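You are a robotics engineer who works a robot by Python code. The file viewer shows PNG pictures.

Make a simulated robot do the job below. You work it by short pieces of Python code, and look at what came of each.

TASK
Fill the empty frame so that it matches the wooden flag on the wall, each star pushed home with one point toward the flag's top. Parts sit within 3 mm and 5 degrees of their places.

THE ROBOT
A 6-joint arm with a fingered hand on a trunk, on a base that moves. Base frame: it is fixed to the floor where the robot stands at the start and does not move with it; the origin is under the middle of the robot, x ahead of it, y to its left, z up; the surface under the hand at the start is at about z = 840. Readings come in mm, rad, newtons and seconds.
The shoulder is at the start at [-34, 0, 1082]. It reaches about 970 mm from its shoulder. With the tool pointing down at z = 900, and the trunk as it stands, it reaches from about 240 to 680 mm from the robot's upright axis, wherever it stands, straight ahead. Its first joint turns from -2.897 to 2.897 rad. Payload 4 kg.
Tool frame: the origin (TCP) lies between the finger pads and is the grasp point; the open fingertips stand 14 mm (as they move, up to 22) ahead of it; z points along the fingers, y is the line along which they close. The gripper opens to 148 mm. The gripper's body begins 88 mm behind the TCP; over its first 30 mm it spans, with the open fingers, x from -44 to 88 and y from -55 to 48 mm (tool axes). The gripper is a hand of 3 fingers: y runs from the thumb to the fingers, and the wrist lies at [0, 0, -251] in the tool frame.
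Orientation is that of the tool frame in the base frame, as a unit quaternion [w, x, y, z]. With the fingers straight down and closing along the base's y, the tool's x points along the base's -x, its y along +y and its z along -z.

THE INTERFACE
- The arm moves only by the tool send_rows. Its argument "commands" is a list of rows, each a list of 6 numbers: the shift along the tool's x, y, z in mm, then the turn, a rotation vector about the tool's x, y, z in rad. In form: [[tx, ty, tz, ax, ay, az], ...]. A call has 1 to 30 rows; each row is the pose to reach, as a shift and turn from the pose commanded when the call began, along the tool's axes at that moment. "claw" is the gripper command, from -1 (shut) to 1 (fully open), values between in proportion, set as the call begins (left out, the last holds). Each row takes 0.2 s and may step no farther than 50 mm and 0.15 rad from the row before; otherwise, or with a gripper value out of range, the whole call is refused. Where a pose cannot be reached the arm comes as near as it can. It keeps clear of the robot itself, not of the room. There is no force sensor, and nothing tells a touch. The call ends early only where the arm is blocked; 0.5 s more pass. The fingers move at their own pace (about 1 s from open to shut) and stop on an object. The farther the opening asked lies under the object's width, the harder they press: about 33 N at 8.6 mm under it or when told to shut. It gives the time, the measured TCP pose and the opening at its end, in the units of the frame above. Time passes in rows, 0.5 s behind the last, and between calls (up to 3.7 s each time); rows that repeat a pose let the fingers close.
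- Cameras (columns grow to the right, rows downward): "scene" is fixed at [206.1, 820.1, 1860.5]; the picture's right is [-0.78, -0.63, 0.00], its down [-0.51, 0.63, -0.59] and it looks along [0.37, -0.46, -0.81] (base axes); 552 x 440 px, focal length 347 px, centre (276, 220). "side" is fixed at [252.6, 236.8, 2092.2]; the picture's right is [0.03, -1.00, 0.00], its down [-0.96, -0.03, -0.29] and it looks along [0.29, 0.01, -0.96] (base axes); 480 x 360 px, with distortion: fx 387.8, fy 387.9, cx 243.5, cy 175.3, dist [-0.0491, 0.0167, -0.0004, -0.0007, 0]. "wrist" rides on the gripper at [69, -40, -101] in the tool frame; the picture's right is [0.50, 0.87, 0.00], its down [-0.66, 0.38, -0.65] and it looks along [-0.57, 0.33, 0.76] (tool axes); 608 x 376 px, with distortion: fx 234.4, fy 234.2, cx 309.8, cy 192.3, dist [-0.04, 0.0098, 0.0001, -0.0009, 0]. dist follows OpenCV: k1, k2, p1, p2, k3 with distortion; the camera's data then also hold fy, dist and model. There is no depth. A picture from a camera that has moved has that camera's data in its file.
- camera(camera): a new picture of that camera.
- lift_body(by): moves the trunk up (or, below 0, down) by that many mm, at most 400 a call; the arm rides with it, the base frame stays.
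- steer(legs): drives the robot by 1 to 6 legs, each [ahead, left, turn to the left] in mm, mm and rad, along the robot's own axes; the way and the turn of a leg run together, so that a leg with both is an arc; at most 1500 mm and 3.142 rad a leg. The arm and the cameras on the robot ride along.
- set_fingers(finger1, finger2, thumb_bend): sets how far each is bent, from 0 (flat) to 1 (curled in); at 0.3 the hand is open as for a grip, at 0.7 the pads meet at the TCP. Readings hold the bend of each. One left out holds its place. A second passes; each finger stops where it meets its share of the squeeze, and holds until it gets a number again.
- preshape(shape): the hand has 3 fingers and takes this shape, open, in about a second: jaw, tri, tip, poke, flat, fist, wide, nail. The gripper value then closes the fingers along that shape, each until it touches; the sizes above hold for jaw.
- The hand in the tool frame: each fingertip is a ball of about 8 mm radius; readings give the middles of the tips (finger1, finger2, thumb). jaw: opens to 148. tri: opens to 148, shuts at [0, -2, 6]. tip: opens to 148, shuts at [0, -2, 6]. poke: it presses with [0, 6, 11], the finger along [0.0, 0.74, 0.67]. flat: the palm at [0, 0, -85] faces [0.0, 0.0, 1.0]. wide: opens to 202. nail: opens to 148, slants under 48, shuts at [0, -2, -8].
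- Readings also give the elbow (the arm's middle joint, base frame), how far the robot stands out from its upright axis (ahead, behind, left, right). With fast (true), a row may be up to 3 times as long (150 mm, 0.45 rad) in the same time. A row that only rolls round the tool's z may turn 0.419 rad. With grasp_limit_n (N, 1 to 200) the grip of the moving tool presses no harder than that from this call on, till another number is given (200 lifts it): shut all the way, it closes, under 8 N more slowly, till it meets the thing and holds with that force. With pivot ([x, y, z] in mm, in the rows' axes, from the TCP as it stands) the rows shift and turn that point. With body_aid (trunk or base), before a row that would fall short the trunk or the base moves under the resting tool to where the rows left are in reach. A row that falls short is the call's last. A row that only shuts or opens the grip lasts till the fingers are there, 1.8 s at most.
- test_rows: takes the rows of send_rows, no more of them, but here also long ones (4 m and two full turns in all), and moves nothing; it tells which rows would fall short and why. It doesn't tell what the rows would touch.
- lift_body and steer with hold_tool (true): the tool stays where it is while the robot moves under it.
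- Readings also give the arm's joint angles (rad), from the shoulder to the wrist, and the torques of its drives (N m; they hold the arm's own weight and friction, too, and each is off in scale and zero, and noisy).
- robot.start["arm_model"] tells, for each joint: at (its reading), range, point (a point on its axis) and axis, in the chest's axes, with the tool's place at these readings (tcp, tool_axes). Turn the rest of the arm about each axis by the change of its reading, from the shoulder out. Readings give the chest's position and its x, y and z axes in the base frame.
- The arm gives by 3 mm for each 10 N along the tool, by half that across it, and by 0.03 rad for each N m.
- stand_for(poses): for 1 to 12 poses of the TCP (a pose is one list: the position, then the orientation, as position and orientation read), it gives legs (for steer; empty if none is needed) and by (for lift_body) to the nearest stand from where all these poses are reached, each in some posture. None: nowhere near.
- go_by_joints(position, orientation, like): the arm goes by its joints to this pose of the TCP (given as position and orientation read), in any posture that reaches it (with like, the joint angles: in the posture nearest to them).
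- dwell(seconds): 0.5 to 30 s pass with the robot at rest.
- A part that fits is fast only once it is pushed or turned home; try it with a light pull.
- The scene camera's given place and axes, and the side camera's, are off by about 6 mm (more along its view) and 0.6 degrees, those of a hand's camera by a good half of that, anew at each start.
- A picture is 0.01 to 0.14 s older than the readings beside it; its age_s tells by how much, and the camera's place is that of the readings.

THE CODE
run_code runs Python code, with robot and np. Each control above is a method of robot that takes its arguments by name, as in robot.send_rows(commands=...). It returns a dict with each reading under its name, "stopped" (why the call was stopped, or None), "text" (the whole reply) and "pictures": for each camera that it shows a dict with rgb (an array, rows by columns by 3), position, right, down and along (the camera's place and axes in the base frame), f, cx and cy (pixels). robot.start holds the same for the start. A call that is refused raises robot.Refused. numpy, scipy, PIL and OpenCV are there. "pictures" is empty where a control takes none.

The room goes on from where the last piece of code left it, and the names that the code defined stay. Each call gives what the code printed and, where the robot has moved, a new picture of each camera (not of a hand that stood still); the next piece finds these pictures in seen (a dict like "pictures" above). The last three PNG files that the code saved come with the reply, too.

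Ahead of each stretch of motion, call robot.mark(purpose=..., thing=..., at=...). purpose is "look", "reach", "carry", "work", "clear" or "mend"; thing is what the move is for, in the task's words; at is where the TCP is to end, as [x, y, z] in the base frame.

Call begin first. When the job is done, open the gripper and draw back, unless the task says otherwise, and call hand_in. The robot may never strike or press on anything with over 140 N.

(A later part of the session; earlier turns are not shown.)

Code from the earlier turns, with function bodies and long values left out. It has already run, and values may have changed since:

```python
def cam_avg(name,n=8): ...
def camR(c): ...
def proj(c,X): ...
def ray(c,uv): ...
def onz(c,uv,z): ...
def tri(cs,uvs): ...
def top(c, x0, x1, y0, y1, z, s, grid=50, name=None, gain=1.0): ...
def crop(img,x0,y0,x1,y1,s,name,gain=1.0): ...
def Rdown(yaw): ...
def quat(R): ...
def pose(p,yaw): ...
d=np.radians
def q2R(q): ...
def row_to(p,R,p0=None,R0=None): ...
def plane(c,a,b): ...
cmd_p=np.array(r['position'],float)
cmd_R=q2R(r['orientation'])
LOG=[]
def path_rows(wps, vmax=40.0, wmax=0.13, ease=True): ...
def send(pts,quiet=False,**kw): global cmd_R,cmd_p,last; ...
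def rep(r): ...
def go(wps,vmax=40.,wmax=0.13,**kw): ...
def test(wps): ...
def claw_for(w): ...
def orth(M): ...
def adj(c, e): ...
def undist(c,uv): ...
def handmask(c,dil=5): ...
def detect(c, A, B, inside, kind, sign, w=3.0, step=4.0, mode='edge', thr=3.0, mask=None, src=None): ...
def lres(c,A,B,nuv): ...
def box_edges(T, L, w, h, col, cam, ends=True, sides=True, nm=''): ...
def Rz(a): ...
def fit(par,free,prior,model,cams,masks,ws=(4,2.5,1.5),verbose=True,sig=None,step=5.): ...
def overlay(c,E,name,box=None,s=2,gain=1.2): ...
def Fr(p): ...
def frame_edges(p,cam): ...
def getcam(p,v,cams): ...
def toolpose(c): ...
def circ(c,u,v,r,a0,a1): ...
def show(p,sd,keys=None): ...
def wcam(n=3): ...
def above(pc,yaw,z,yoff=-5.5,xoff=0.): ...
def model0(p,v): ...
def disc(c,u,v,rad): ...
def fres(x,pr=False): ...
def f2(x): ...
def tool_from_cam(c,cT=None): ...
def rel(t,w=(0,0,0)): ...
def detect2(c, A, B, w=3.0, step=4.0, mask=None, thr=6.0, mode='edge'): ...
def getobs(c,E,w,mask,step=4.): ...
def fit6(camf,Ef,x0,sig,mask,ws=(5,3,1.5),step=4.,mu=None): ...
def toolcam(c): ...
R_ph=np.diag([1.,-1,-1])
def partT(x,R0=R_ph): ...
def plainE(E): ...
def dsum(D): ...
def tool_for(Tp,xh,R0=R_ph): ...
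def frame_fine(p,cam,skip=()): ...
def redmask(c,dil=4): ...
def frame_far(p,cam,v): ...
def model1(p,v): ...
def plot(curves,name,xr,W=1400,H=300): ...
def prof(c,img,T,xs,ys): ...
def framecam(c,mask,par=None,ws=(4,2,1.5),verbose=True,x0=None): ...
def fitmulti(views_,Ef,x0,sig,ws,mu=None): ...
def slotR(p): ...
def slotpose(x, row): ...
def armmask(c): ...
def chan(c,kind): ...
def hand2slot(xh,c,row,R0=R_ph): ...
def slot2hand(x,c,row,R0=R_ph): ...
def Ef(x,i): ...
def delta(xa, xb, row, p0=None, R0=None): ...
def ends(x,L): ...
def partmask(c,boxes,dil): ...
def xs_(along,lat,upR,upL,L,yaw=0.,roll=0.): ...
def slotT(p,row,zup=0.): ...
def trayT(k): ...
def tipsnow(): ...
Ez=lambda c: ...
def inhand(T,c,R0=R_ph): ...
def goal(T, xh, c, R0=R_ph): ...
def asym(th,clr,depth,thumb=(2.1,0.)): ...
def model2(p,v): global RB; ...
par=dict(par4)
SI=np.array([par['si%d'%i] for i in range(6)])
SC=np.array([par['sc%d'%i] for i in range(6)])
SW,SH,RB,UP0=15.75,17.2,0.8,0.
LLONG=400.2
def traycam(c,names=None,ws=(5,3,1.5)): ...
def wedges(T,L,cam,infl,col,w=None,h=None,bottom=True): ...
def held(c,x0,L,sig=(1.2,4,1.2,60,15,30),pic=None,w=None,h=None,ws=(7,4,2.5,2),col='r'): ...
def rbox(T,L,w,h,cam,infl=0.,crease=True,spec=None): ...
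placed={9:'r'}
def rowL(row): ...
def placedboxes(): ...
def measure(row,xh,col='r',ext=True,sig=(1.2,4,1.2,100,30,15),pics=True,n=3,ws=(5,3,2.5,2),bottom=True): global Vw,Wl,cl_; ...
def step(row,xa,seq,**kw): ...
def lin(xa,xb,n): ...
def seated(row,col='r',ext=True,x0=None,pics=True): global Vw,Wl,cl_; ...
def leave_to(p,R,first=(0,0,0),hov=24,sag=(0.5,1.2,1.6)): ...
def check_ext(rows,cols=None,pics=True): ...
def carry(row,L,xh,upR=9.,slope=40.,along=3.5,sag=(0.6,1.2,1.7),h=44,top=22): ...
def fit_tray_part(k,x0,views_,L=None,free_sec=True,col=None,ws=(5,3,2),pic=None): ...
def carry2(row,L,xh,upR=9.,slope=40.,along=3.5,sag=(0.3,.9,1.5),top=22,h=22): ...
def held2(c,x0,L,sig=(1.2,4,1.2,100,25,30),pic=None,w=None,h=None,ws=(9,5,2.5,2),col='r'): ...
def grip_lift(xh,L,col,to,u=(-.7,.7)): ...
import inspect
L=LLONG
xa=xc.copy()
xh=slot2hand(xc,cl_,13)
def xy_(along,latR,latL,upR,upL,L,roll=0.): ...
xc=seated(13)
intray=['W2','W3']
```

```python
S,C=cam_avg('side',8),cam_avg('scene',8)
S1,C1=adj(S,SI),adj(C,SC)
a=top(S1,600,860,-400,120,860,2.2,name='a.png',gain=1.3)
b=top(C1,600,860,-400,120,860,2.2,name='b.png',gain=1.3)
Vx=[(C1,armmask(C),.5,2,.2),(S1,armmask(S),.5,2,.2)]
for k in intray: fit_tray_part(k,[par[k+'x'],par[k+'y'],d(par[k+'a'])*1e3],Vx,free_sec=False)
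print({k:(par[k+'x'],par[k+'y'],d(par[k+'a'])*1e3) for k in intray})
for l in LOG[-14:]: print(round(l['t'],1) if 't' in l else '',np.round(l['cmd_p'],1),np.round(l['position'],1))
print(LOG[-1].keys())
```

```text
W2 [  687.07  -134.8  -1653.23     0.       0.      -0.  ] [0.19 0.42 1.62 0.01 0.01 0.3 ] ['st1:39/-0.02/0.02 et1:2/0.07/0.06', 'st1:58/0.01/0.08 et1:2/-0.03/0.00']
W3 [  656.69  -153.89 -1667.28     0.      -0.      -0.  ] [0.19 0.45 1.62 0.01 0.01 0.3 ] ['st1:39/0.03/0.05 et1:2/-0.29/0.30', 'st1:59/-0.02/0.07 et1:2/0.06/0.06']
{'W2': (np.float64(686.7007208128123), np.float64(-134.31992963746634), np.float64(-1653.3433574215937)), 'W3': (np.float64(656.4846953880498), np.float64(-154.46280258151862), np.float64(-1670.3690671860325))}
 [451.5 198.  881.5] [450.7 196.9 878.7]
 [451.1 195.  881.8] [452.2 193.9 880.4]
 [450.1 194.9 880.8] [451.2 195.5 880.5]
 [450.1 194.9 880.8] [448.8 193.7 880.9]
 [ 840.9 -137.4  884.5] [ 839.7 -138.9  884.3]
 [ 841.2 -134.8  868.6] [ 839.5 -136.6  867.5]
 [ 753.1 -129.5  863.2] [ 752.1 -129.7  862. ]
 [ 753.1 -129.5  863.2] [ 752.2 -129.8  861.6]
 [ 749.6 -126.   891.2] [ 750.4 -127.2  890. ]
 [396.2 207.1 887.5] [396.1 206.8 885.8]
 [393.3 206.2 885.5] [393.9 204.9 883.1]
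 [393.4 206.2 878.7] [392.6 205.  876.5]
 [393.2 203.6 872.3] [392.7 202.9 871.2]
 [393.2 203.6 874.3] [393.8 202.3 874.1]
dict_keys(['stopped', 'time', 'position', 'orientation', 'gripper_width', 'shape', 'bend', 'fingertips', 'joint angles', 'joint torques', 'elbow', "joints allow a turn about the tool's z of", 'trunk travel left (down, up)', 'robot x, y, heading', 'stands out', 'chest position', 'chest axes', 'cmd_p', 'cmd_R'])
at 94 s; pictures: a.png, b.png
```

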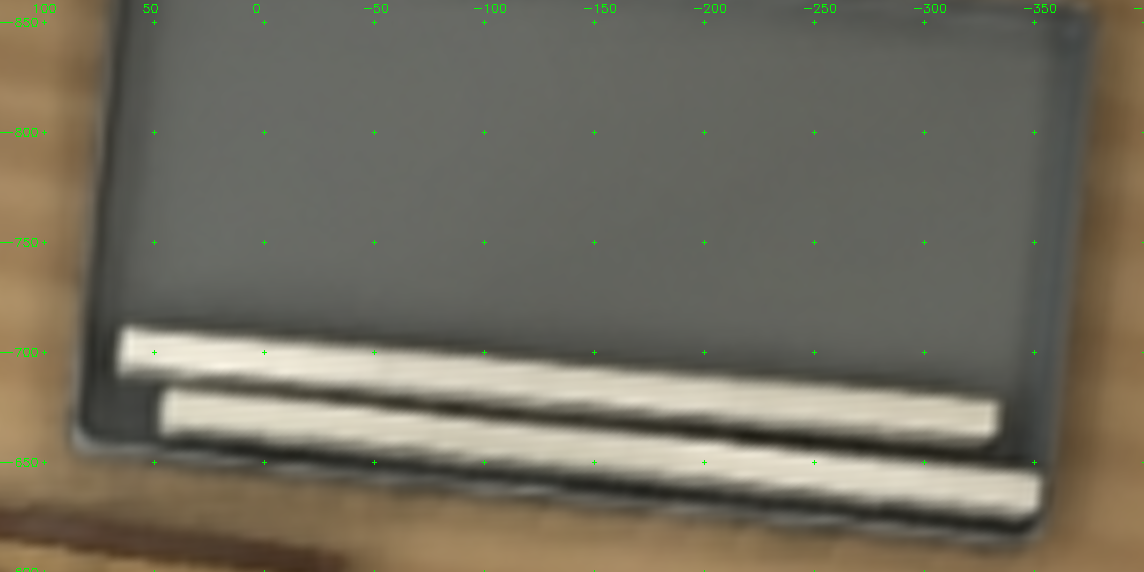

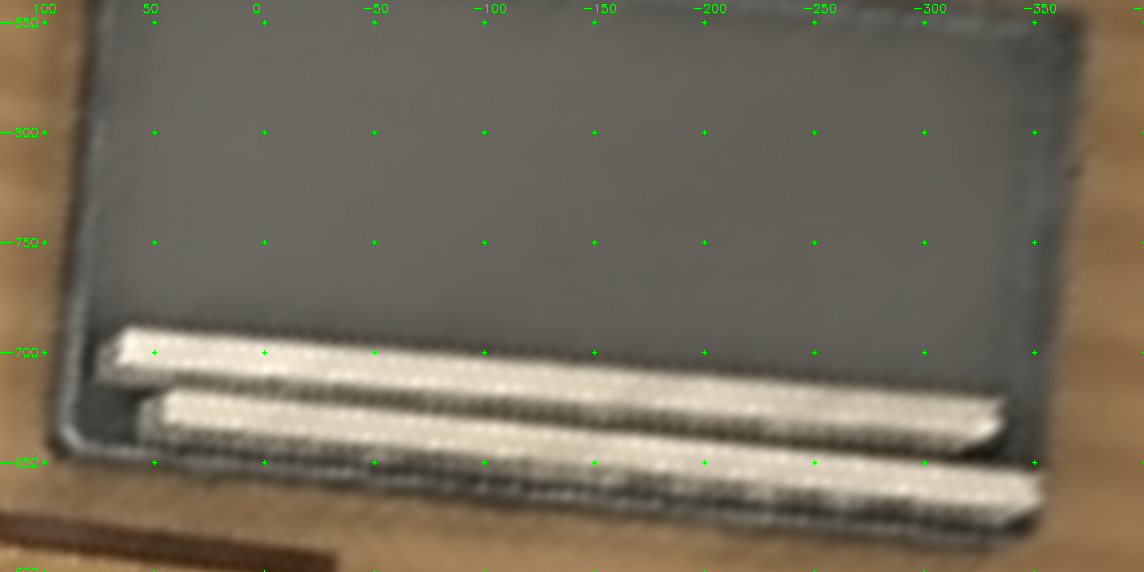

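```python
T=trayT('W2'); xh0=[0,-10,10.5,0,0,0]
p,R=tool_for(T,xh0); print(p,np.degrees(np.arctan2(R[1,1],R[0,1])))
robot.mark(purpose='reach',thing='long white stripe',at=[float(v) for v in p+[9,0,-8]])
wps=leave_to(p,R,hov=12)
test(wps)
r=go(wps)
Wl=wcam(3); c=traycam(Wl); print(inhand(T,c).round(1), inhand(trayT('W3'),c).round(1))
E={}
for k in intray: E.update({k+a:b[:2] for a,b in rbox(trayT(k),LLONG,SW,SH,c['position']).items()})
overlay(c,E,'a.png')
```

```text
[ 696.66667009 -135.1444628   870.64762442] -4.729596466246892
every row is in reach
t 97.2 pos [697.7, -134.3, 881.9] err [ 0.5 -0.4 -2.3] rot err(mrad, base) [ 4.4  4.1 -0.9] w 32.5 jaw [0.61, 0.61, 0.62] [[20.6, 11.9, 5.7], [-20.7, 11.7, 6.4], [0.2, -24.5, 5.2]] q [0.127, 1.037, 0.0, 1.073, 0.014, 0.963, -0.094] trunk [-315.0, 2.0]
tray cam [ 0.65  0.97 -0.58  2.59 -0.5  -1.15] [0.5  0.6  0.43 1.68 1.68 1.37] 155 mad 0.10
[ -0.7 -11.8  22.5  -4.9  -4.1  -2.8] [-23.3 -40.2  22.6  -4.9  -4.1  14.2]
at 97 s; pictures: scene, wrist, side, a.png
```

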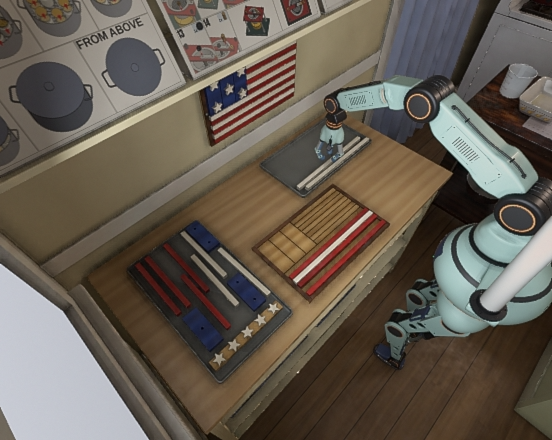

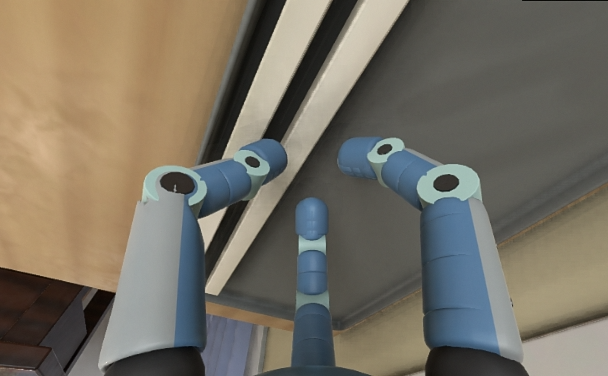

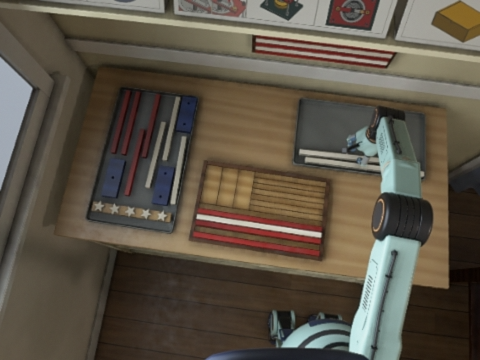

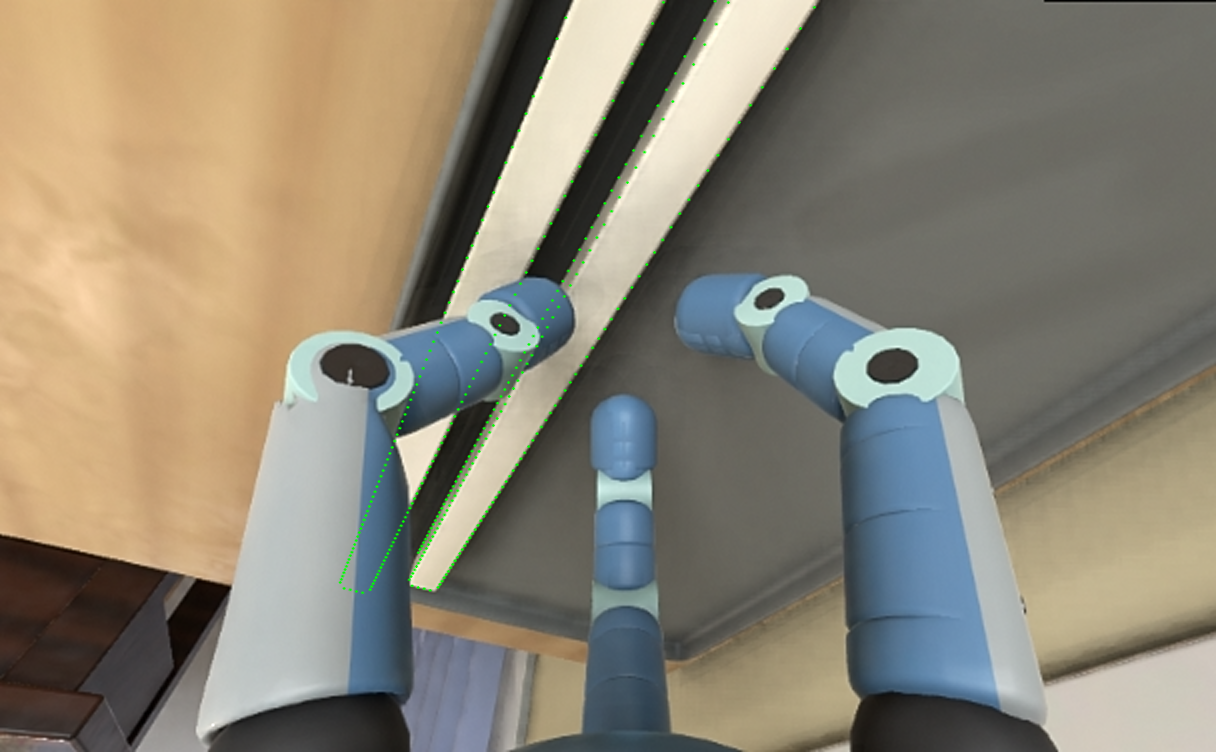

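```python
check_ext([9,10,11,13])
p,R=goal(T,[0,-10.2,10.3,0,0,0],c); yv=R[:,1]
r=send([(p+[0,0,4],R),(p+[0,0,.3],R),(p+yv*4,R),(p+yv*9,R),(p+yv*13.3+[0,0,-.5],R),(p+yv*12.5+[0,0,-3.5],R),(p+yv*10.5+[0,0,-6.5],R),(p+yv*9.6+[0,0,-8.1],R)])
Wl=wcam(3); c=traycam(Wl,['W3'])
x=fit_tray_part('W2',[par['W2x']+12.5,par['W2y']-1,d(par['W2a'])*1e3],[(c,handmask(Wl,2),1,4,.3)],ws=(9,5,3,2),pic='a.png')
x=fit_tray_part('W2',x[:3],[(c,handmask(Wl,2),1,4,.3)],free_sec=False,ws=(3,2))
```

```text
9 right end: lat -0.05 up 2.51 | left end: lat -0.57 up -1.38 | along 0.56 roll -2 [-1.1 -1.1]
10 right end: lat -1.12 up 1.48 | left end: lat 0.14 up 4.68 | along 0.56 roll -0 [-1.  -0.7]
11 right end: lat 0.04 up 1.48 | left end: lat 0.08 up 3.48 | along 0.28 roll 0 [-0.9 -0.5]
13 right end: lat 0.04 up 2.00 | left end: lat 0.36 up 1.75 | along 0.72 roll 0 [-1.  -0.3]
t 99.0 pos [705.0, -135.5, 861.9] err [ 0.1 -0.4 -2.1] rot err(mrad, base) [ 1.4 -1.   1.9] w 32.2 jaw [0.61, 0.61, 0.62] [[20.6, 11.9, 5.7], [-20.7, 11.7, 6.4], [0.2, -24.5, 5.2]] q [0.126, 1.091, 0.0, 1.025, 0.007, 0.951, -0.096] trunk [-315.0, 2.0]
tray cam [ 0.07  0.37 -0.36 -0.32  0.43 -0.75] [0.57 0.68 0.61 2.89 2.19 2.08] 52 mad 0.12
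W2 [  701.55  -136.19 -1684.83     0.02    -0.12    11.33] [ 0.16  4.51  0.65  0.4   1.48 28.41] ['st1:84/0.01/0.06 sb-1:84/0.00/0.05 sc-1:90/-0.01/0.25 et1:1/0.00/0.00']
W2 [  701.63  -136.   -1684.69    -0.      -0.       0.03] [0.1  0.83 0.66 0.01 0.01 0.3 ] ['st1:84/0.10/0.06 sb-1:83/-0.16/0.11 sc-1:90/0.20/0.32 et1:1/-0.00/0.00']
at 99 s; pictures: scene, wrist, side, b.png, c.png, a.png
```

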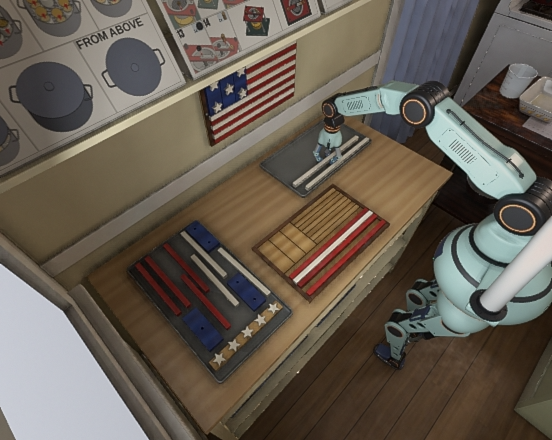

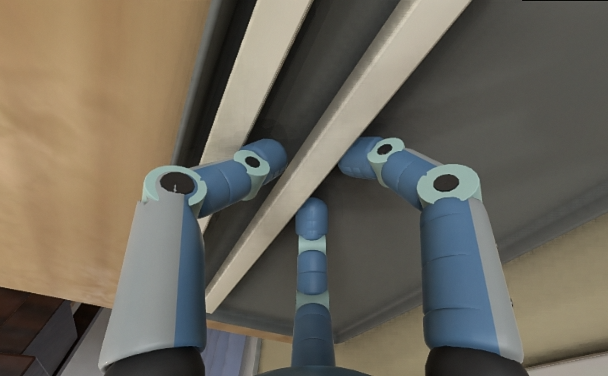

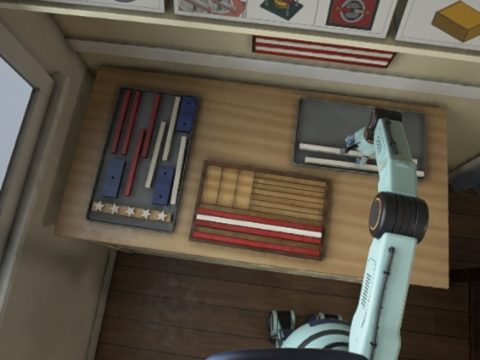

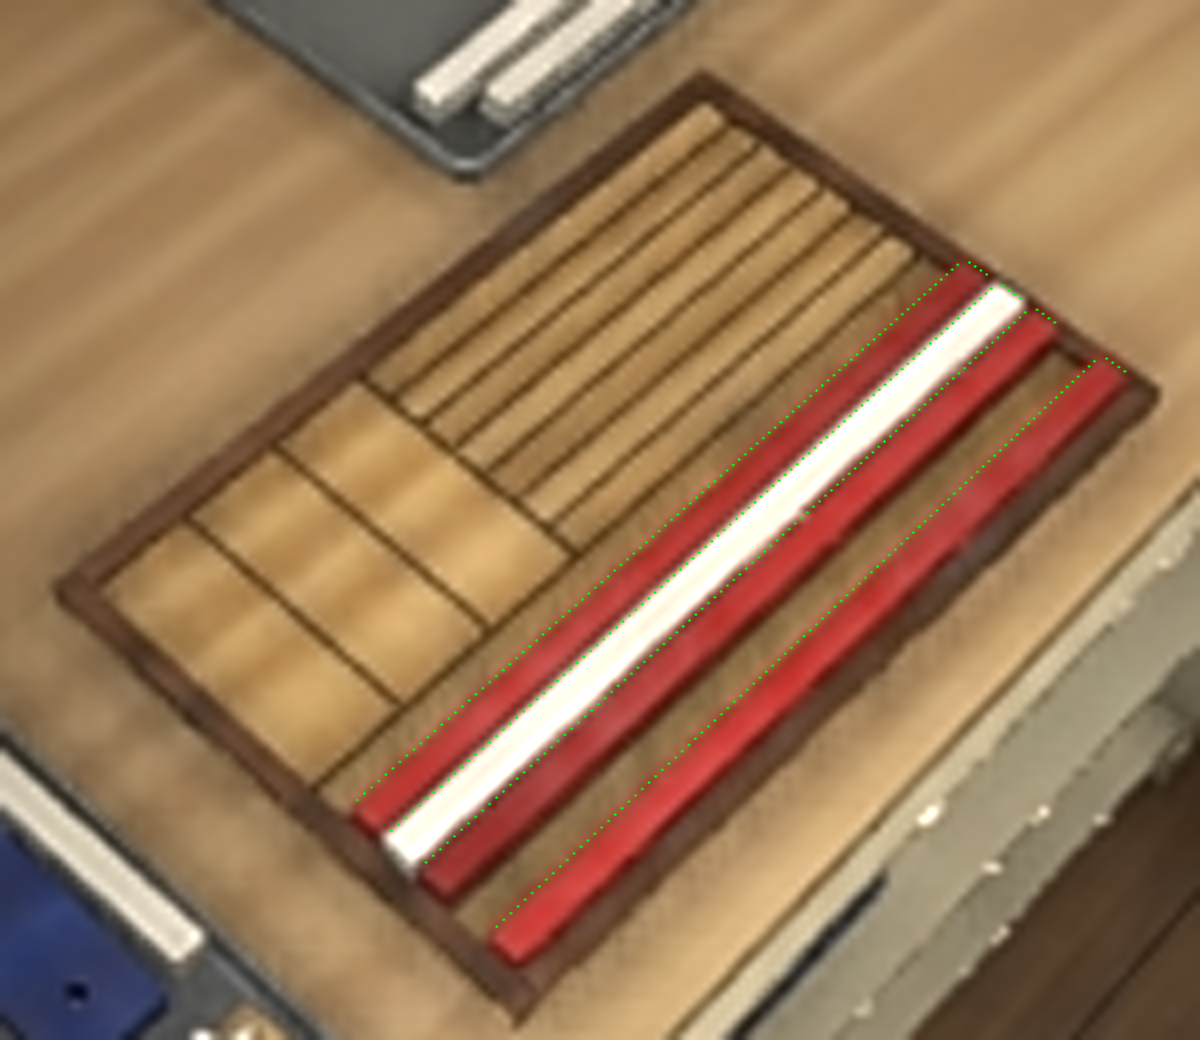

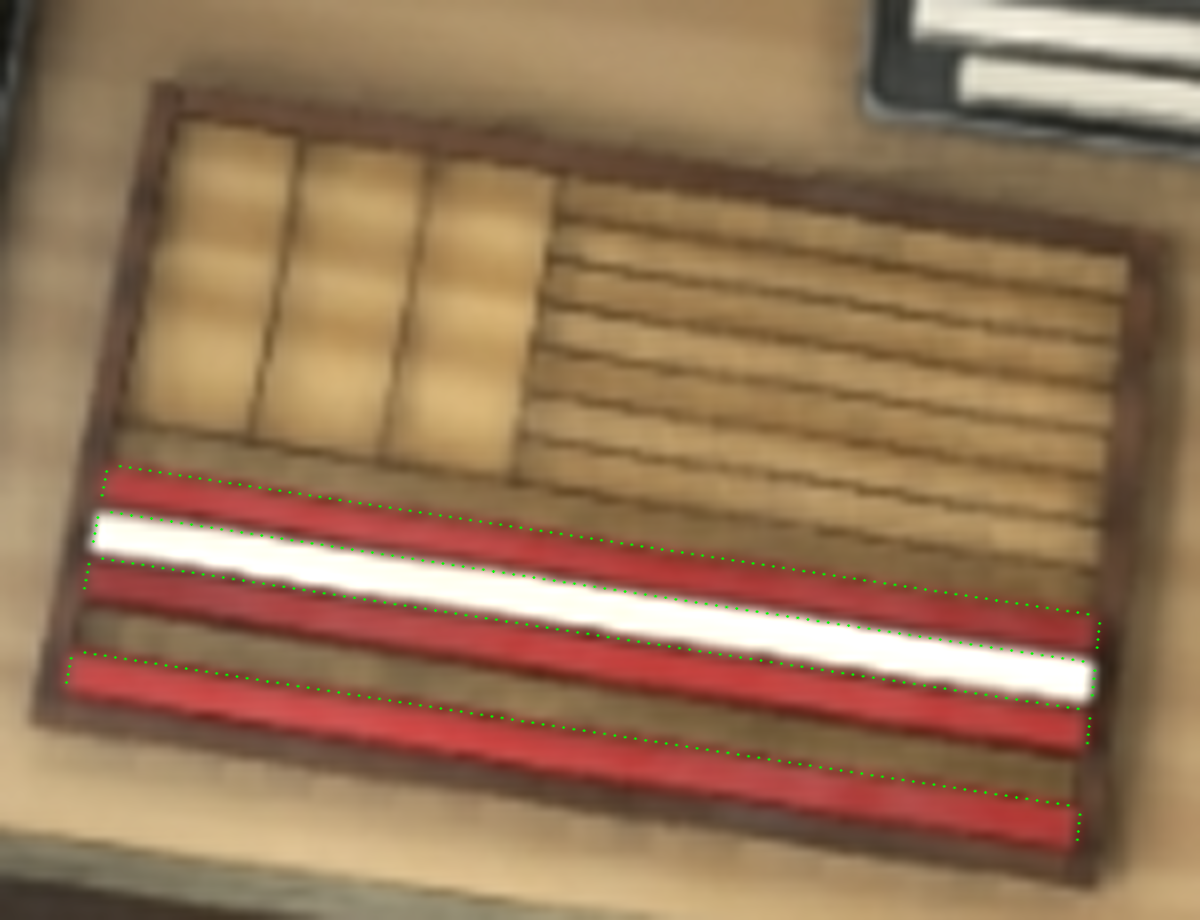

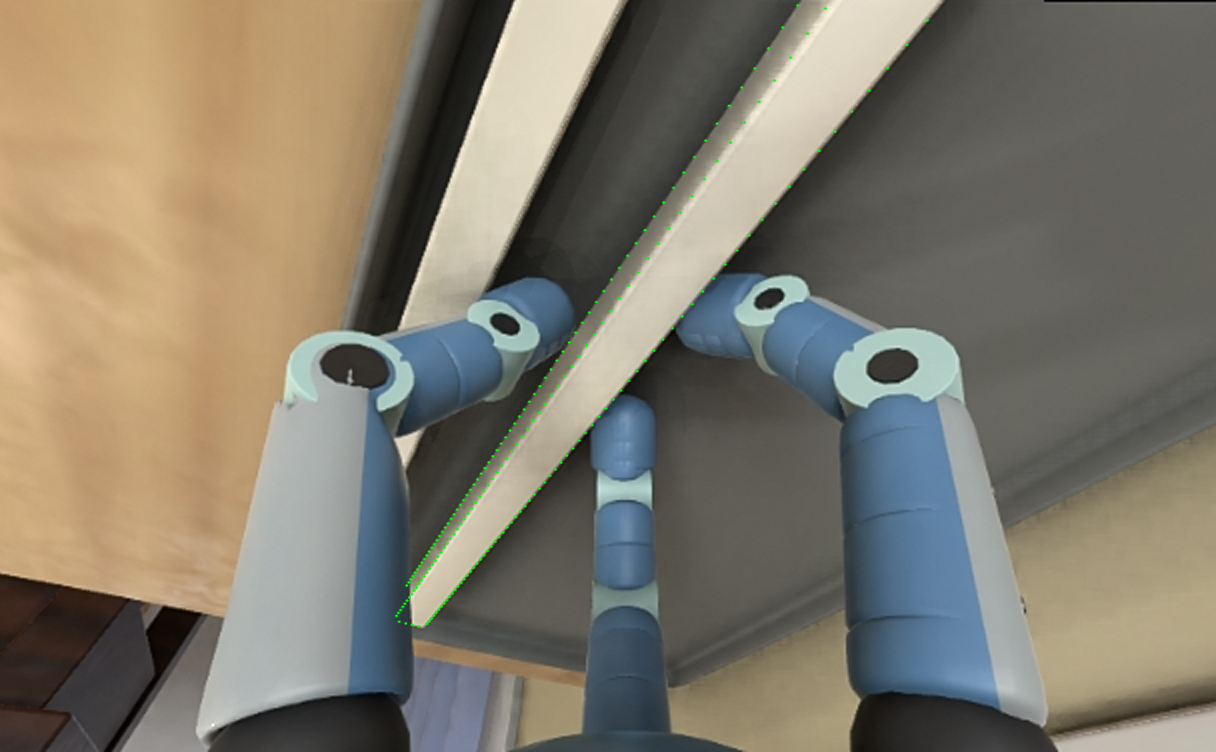

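```python
par['W2x'],par['W2y'],par['W2a']=x[0],x[1],np.degrees(x[2]/1000)
T=trayT('W2'); xh=inhand(T,c); print(xh.round(1))
if abs(xh[0])<2 and -8<xh[1]<-2 and 1<xh[2]<3.5:
    xh[5]=0
    pto=tool_for(slotpose(xs_(0,0,1.4,25,LLONG),12),[0,-5.5,2.5,-80,0,0])[0]
    xh,ok=grip_lift(xh,LLONG,'w',('long white stripe',pto)); print(ok)
```

```text
[ 1.  -4.3  1.1  2.4  3.7 37.5]
t 99.9 pos [705.2, -135.5, 861.8] err [ 0.3 -0.4 -2.2] rot err(mrad, base) [ 1.4 -1.   1.9] w 23.9 jaw [0.67, 0.67, 0.64] [[13.2, 9.2, 2.8], [-11.8, 9.1, 4.0], [-0.3, -18.4, 4.9]] q [0.126, 1.091, 0.0, 1.025, 0.007, 0.951, -0.096] trunk [-315.0, 2.0]
t 101.0 pos [700.7, -131.3, 890.0] err [-0.7  0.3 -2. ] rot err(mrad, base) [ 1.4 -1.   1.9] w 20.4 jaw [0.7, 0.71, 0.64] [[6.7, 8.9, 2.3], [-5.3, 9.3, 1.9], [0.3, -17.9, 6.6]] q [0.12, 1.026, 0.0, 1.072, 0.005, 0.967, -0.091] trunk [-315.0, 2.0]
in hand [  0.9  -5.4   0.2 -95.2 -13.9  -5.4  -0. ] sb1:77/0.00/0.04 sc1:84/0.00/0.10 st-1:82/-0.00/0.10 et-1:2/-0.01/0.15
True
at 101 s; pictures: scene, wrist, side, b.png
```

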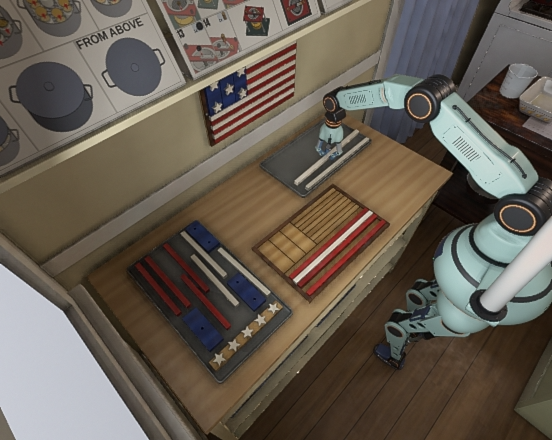

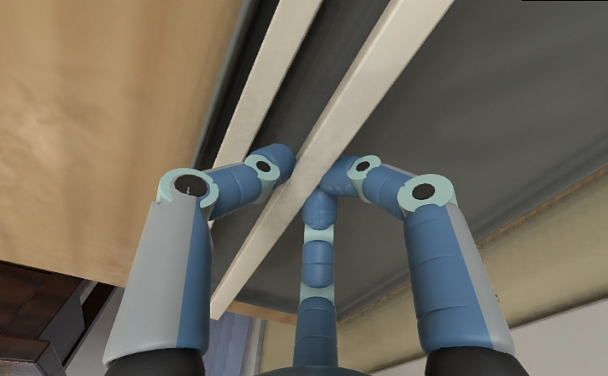

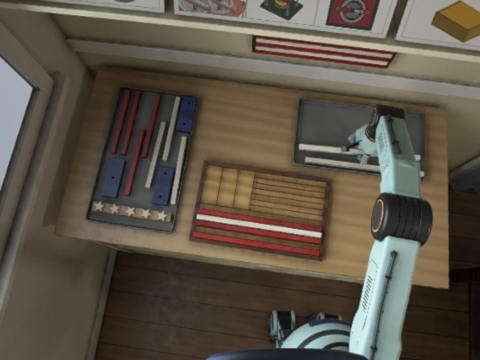

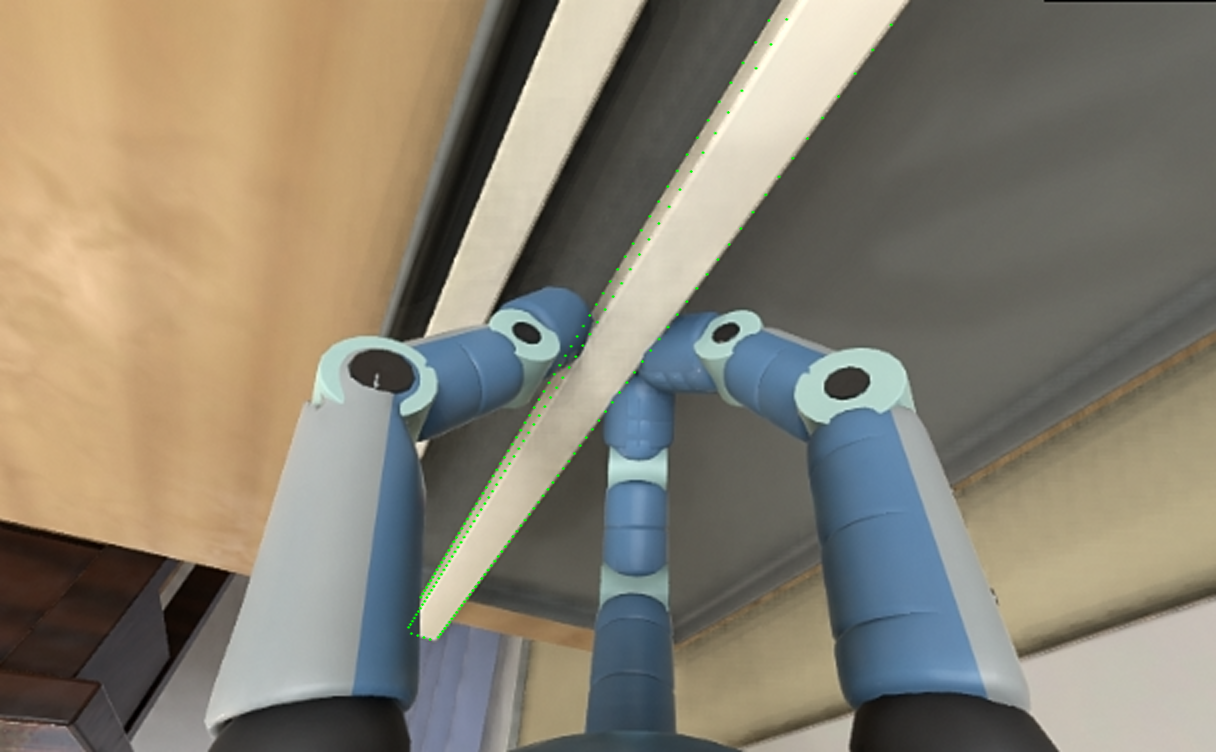

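```python
intray=['W3']; L=LLONG
r=go(carry2(12,L,xh,upR=21.5,slope=55,along=3.5,top=18,h=24))
xc=measure(12,xh,col='w')
```

```text
t 104.5 pos [413.6, 203.4, 897.9] err [-0.8 -0.4 -2.2] rot err(mrad, base) [-3.4  5.4  3.5] w 20.5 jaw [0.69, 0.69, 0.65] [[8.2, 8.4, 2.9], [-8.2, 8.6, 2.3], [0.3, -17.9, 6.6]] q [-0.536, 0.583, 0.0, 2.053, 0.157, 0.492, 0.473] trunk [-315.0, 2.0]
frame cam [ 1.27  0.4  -0.31 -2.2   0.03  0.48] [0.1  0.12 0.08 0.38 0.5  0.36] 316 mad 0.09
wrist: right end: lat -2.52 up 25.10 | left end: lat -2.11 up 39.13 | along 3.36 roll 4 | sd [1.2 0.2 0.7 9.4 3.5 1. ] | hand [  1.1  -5.1   0.7 -93.1 -29.6  -1.8]
     sb1:75/-0.00/0.06 sc1:83/0.04/0.11 st-1:82/-0.00/0.10 et-1:2/0.01/0.22
all:   right end: lat -2.52 up 25.07 | left end: lat -2.11 up 39.40 | along 3.32 roll 4 [-0.  -0.3  0.2]
at 105 s; pictures: scene, wrist, side, a.png
```

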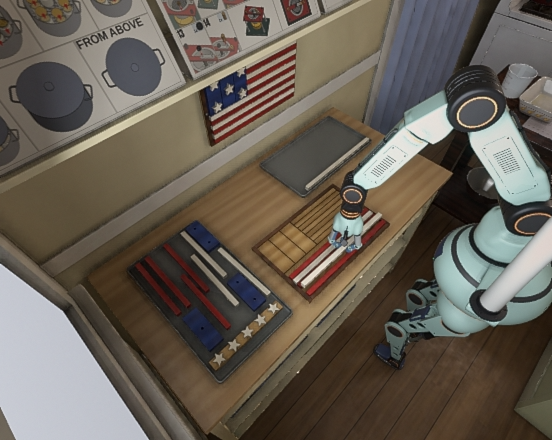

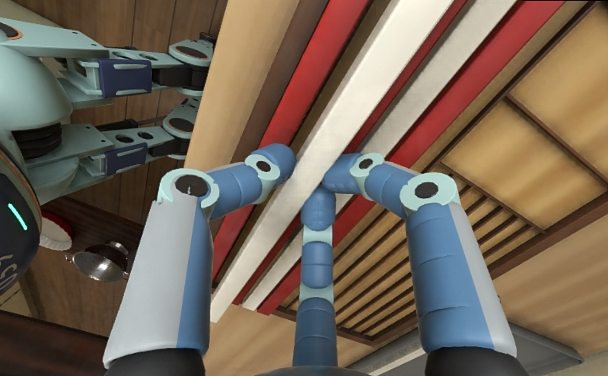

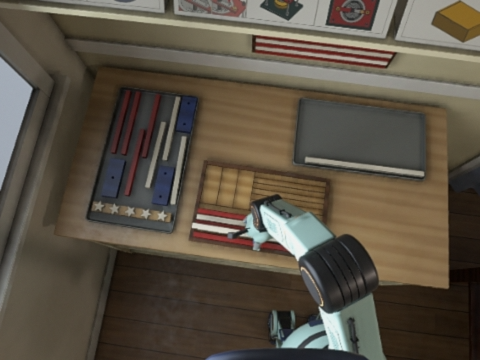

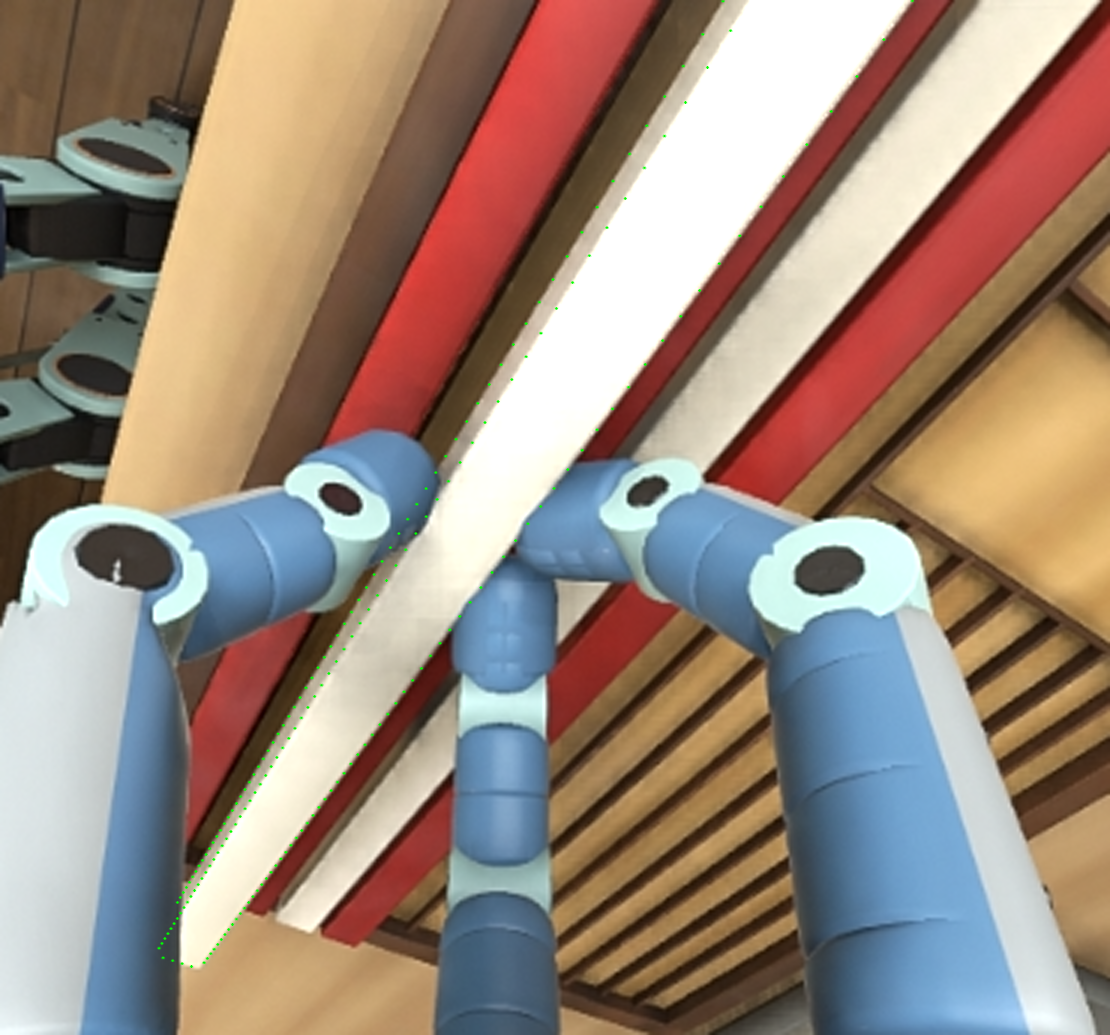

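```python
def tipdepth(xh):
    ph,Rh=partT(xh); return ((np.array(tipsnow())-ph)@Rh).round(1)
xh=slot2hand(xc,cl_,12); print(tipdepth(xh))
r=step(12,xc,[xs_(3.3,-.3,21,39,L),xs_(3.2,0.2,14,36,L),xs_(3,0.2,8.5,33,L),xs_(3,0.2,6.3,31.5,L)])
xc=measure(12,xh,col='w',bottom=True)
```

```text
[[  7.1 -13.8  -4.1]
 [-10.  -13.9  -4.5]
 [ -1.4  13.4  -4.9]]
t 105.8 pos [411.6, 203.1, 886.2] err [-0.2 -0.6 -0.7] rot err(mrad, base) [-5.9  3.2 -1.1] w 20.2 jaw [0.67, 0.68, 0.65] [[12.0, 9.9, 3.9], [-10.4, 10.3, 4.2], [0.3, -17.9, 6.6]] q [-0.525, 0.604, 0.0, 2.075, 0.22, 0.436, 0.408] trunk [-315.0, 2.0]
frame cam [ 1.02 -0.7   0.89 -1.22 -0.12  0.45] [0.09 0.11 0.07 0.34 0.47 0.34] 324 mad 0.11
wrist: right end: lat 2.55 up 8.29 | left end: lat -3.31 up 29.54 | along 3.10 roll 23 | sd [1.2 0.2 0.7 9.4 3.6 1.1] | hand [  1.1  -4.7   1.3 -70.4 -36.7   8.5]
     sb1:76/0.01/0.08 sc1:86/0.02/0.11 st-1:83/0.00/0.07 et-1:1/0.02/0.00
all:   right end: lat 2.58 up 8.17 | left end: lat -3.24 up 30.23 | along 2.87 roll 23 [-0.  -0.1  0.1]
at 106 s; pictures: scene, wrist, side, a.png
```

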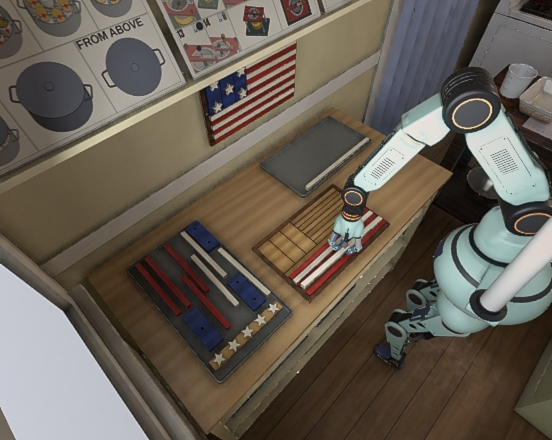

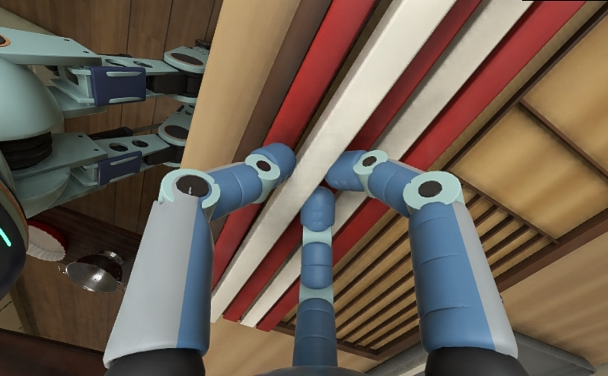

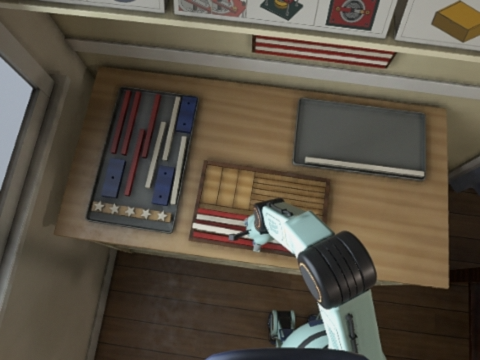

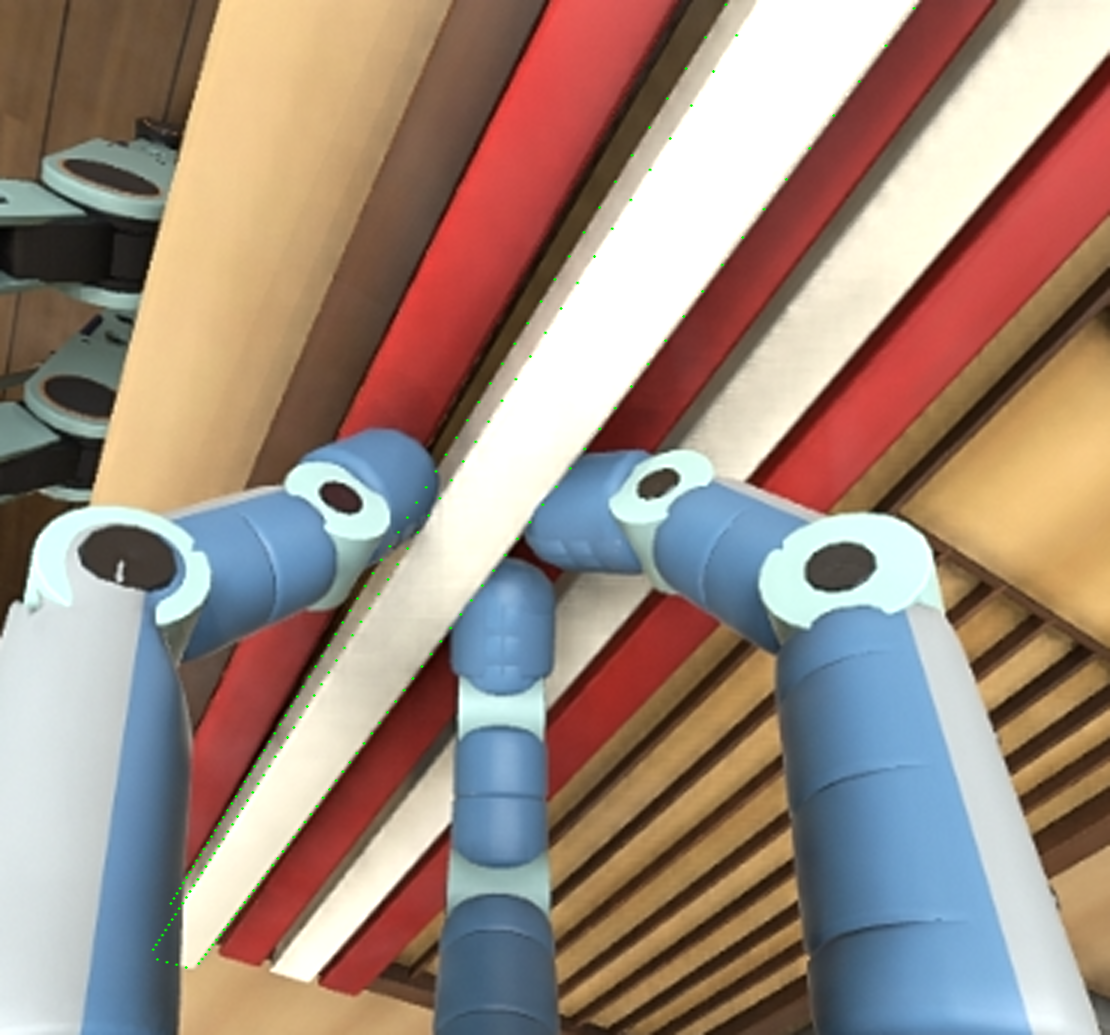

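```python
xh=slot2hand(xc,cl_,12); print(tipdepth(xh))
r=step(12,xc,[xy_(3,1.2,-1.2,7.3,29.5,L,12),xy_(3,.2,.2,6,29.5,L,0)])
xc=measure(12,xh,col='w',bottom=True,ext=False)
```

```text
[[ 10.3 -14.5  -4.4]
 [-12.  -14.6  -5.1]
 [ -1.8  14.1  -5.3]]
t 106.7 pos [411.5, 202.8, 885.5] err [ 0.3 -0.9 -0.3] rot err(mrad, base) [-1.3  0.7 -6.7] w 19.7 jaw [0.69, 0.7, 0.65] [[9.2, 9.1, 2.8], [-7.9, 8.8, 3.2], [0.3, -17.9, 6.6]] q [-0.529, 0.599, 0.0, 2.098, 0.234, 0.393, 0.384] trunk [-315.0, 2.0]
frame cam [ 1.07  0.14 -0.23 -3.24  0.39  0.92] [0.1  0.12 0.08 0.36 0.5  0.36] 293 mad 0.12
wrist: right end: lat -1.13 up 4.12 | left end: lat 0.98 up 30.22 | along 3.04 roll -26 | sd [1.1 0.2 0.7 9.4 3.5 1.1] | hand [  1.3  -4.6   1.1 -94.7 -37.3  -3.2]
     sb1:75/0.00/0.06 sc1:83/-0.03/0.14 st-1:81/0.03/0.05 et-1:2/0.01/0.03
at 107 s; pictures: scene, wrist, side, a.png
```

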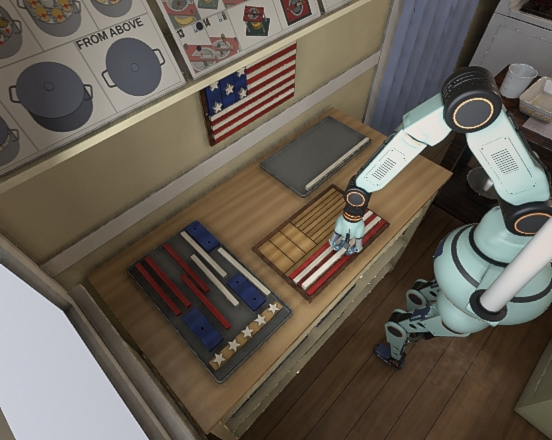

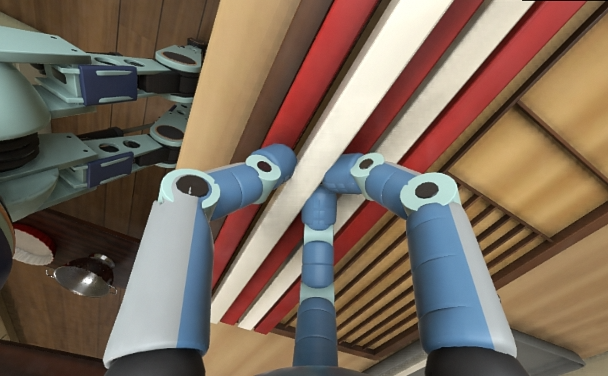

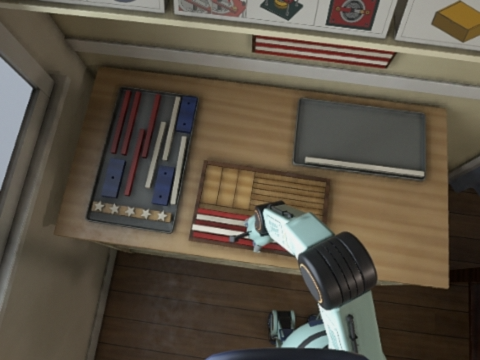

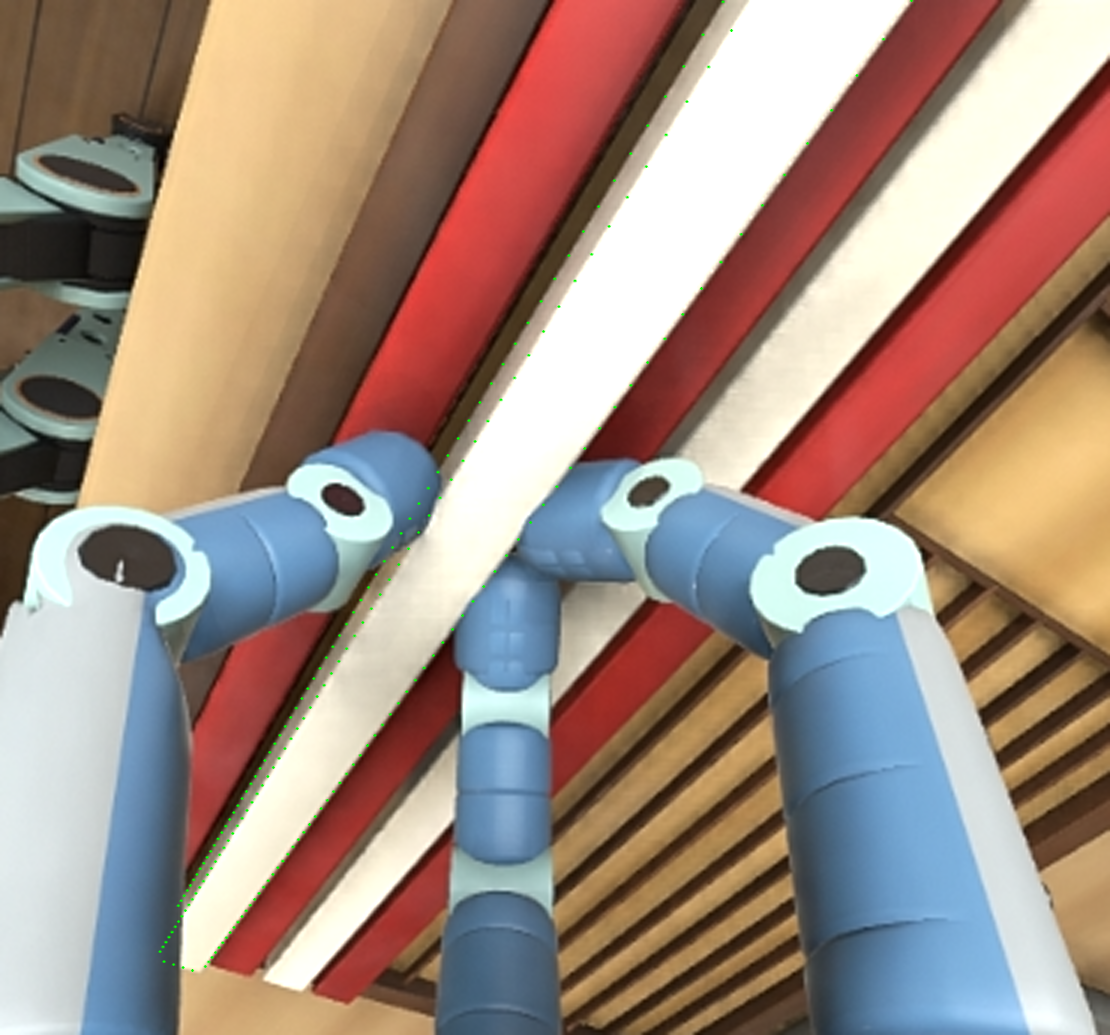

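```python
xh=slot2hand(xc,cl_,12)
r=step(12,xc,[xy_(3,.2,.5,4.3,29.5,L,-18),xy_(3,.2,.3,2.8,28.5,L,-12),xy_(2.8,.2,.3,1.2,27.5,L,-12)])
xc=measure(12,xh,col='w',bottom=True,ext=False); print(tipdepth(slot2hand(xc,cl_,12)))
```

```text
t 107.8 pos [411.6, 202.8, 882.2] err [ 0.7 -0.7 -0.7] rot err(mrad, base) [ 1.4 -0.4 -1.6] w 20.8 jaw [0.66, 0.68, 0.65] [[13.3, 9.9, 3.5], [-10.4, 9.8, 4.1], [0.2, -19.0, 5.6]] q [-0.525, 0.607, 0.0, 2.087, 0.244, 0.405, 0.372] trunk [-315.0, 2.0]
frame cam [ 0.17  0.17  0.29 -1.81 -1.79  1.22] [0.09 0.11 0.07 0.34 0.46 0.34] 319 mad 0.12
wrist: right end: lat 2.57 up 6.17 | left end: lat -2.65 up 23.21 | along 3.41 roll 25 | sd [1.2 0.2 0.7 9.4 3.6 1.2] | hand [  1.2  -4.7   1.5 -57.2 -58.9  17.8]
     sb1:75/0.01/0.10 sc1:84/0.03/0.08 st-1:83/-0.01/0.06 et-1:1/-0.01/0.00
[[ 11.5 -14.4  -4.1]
 [-11.8 -14.5  -5.1]
 [ -1.5  14.1  -5.3]]
at 108 s; pictures: scene, wrist, side, a.png
```

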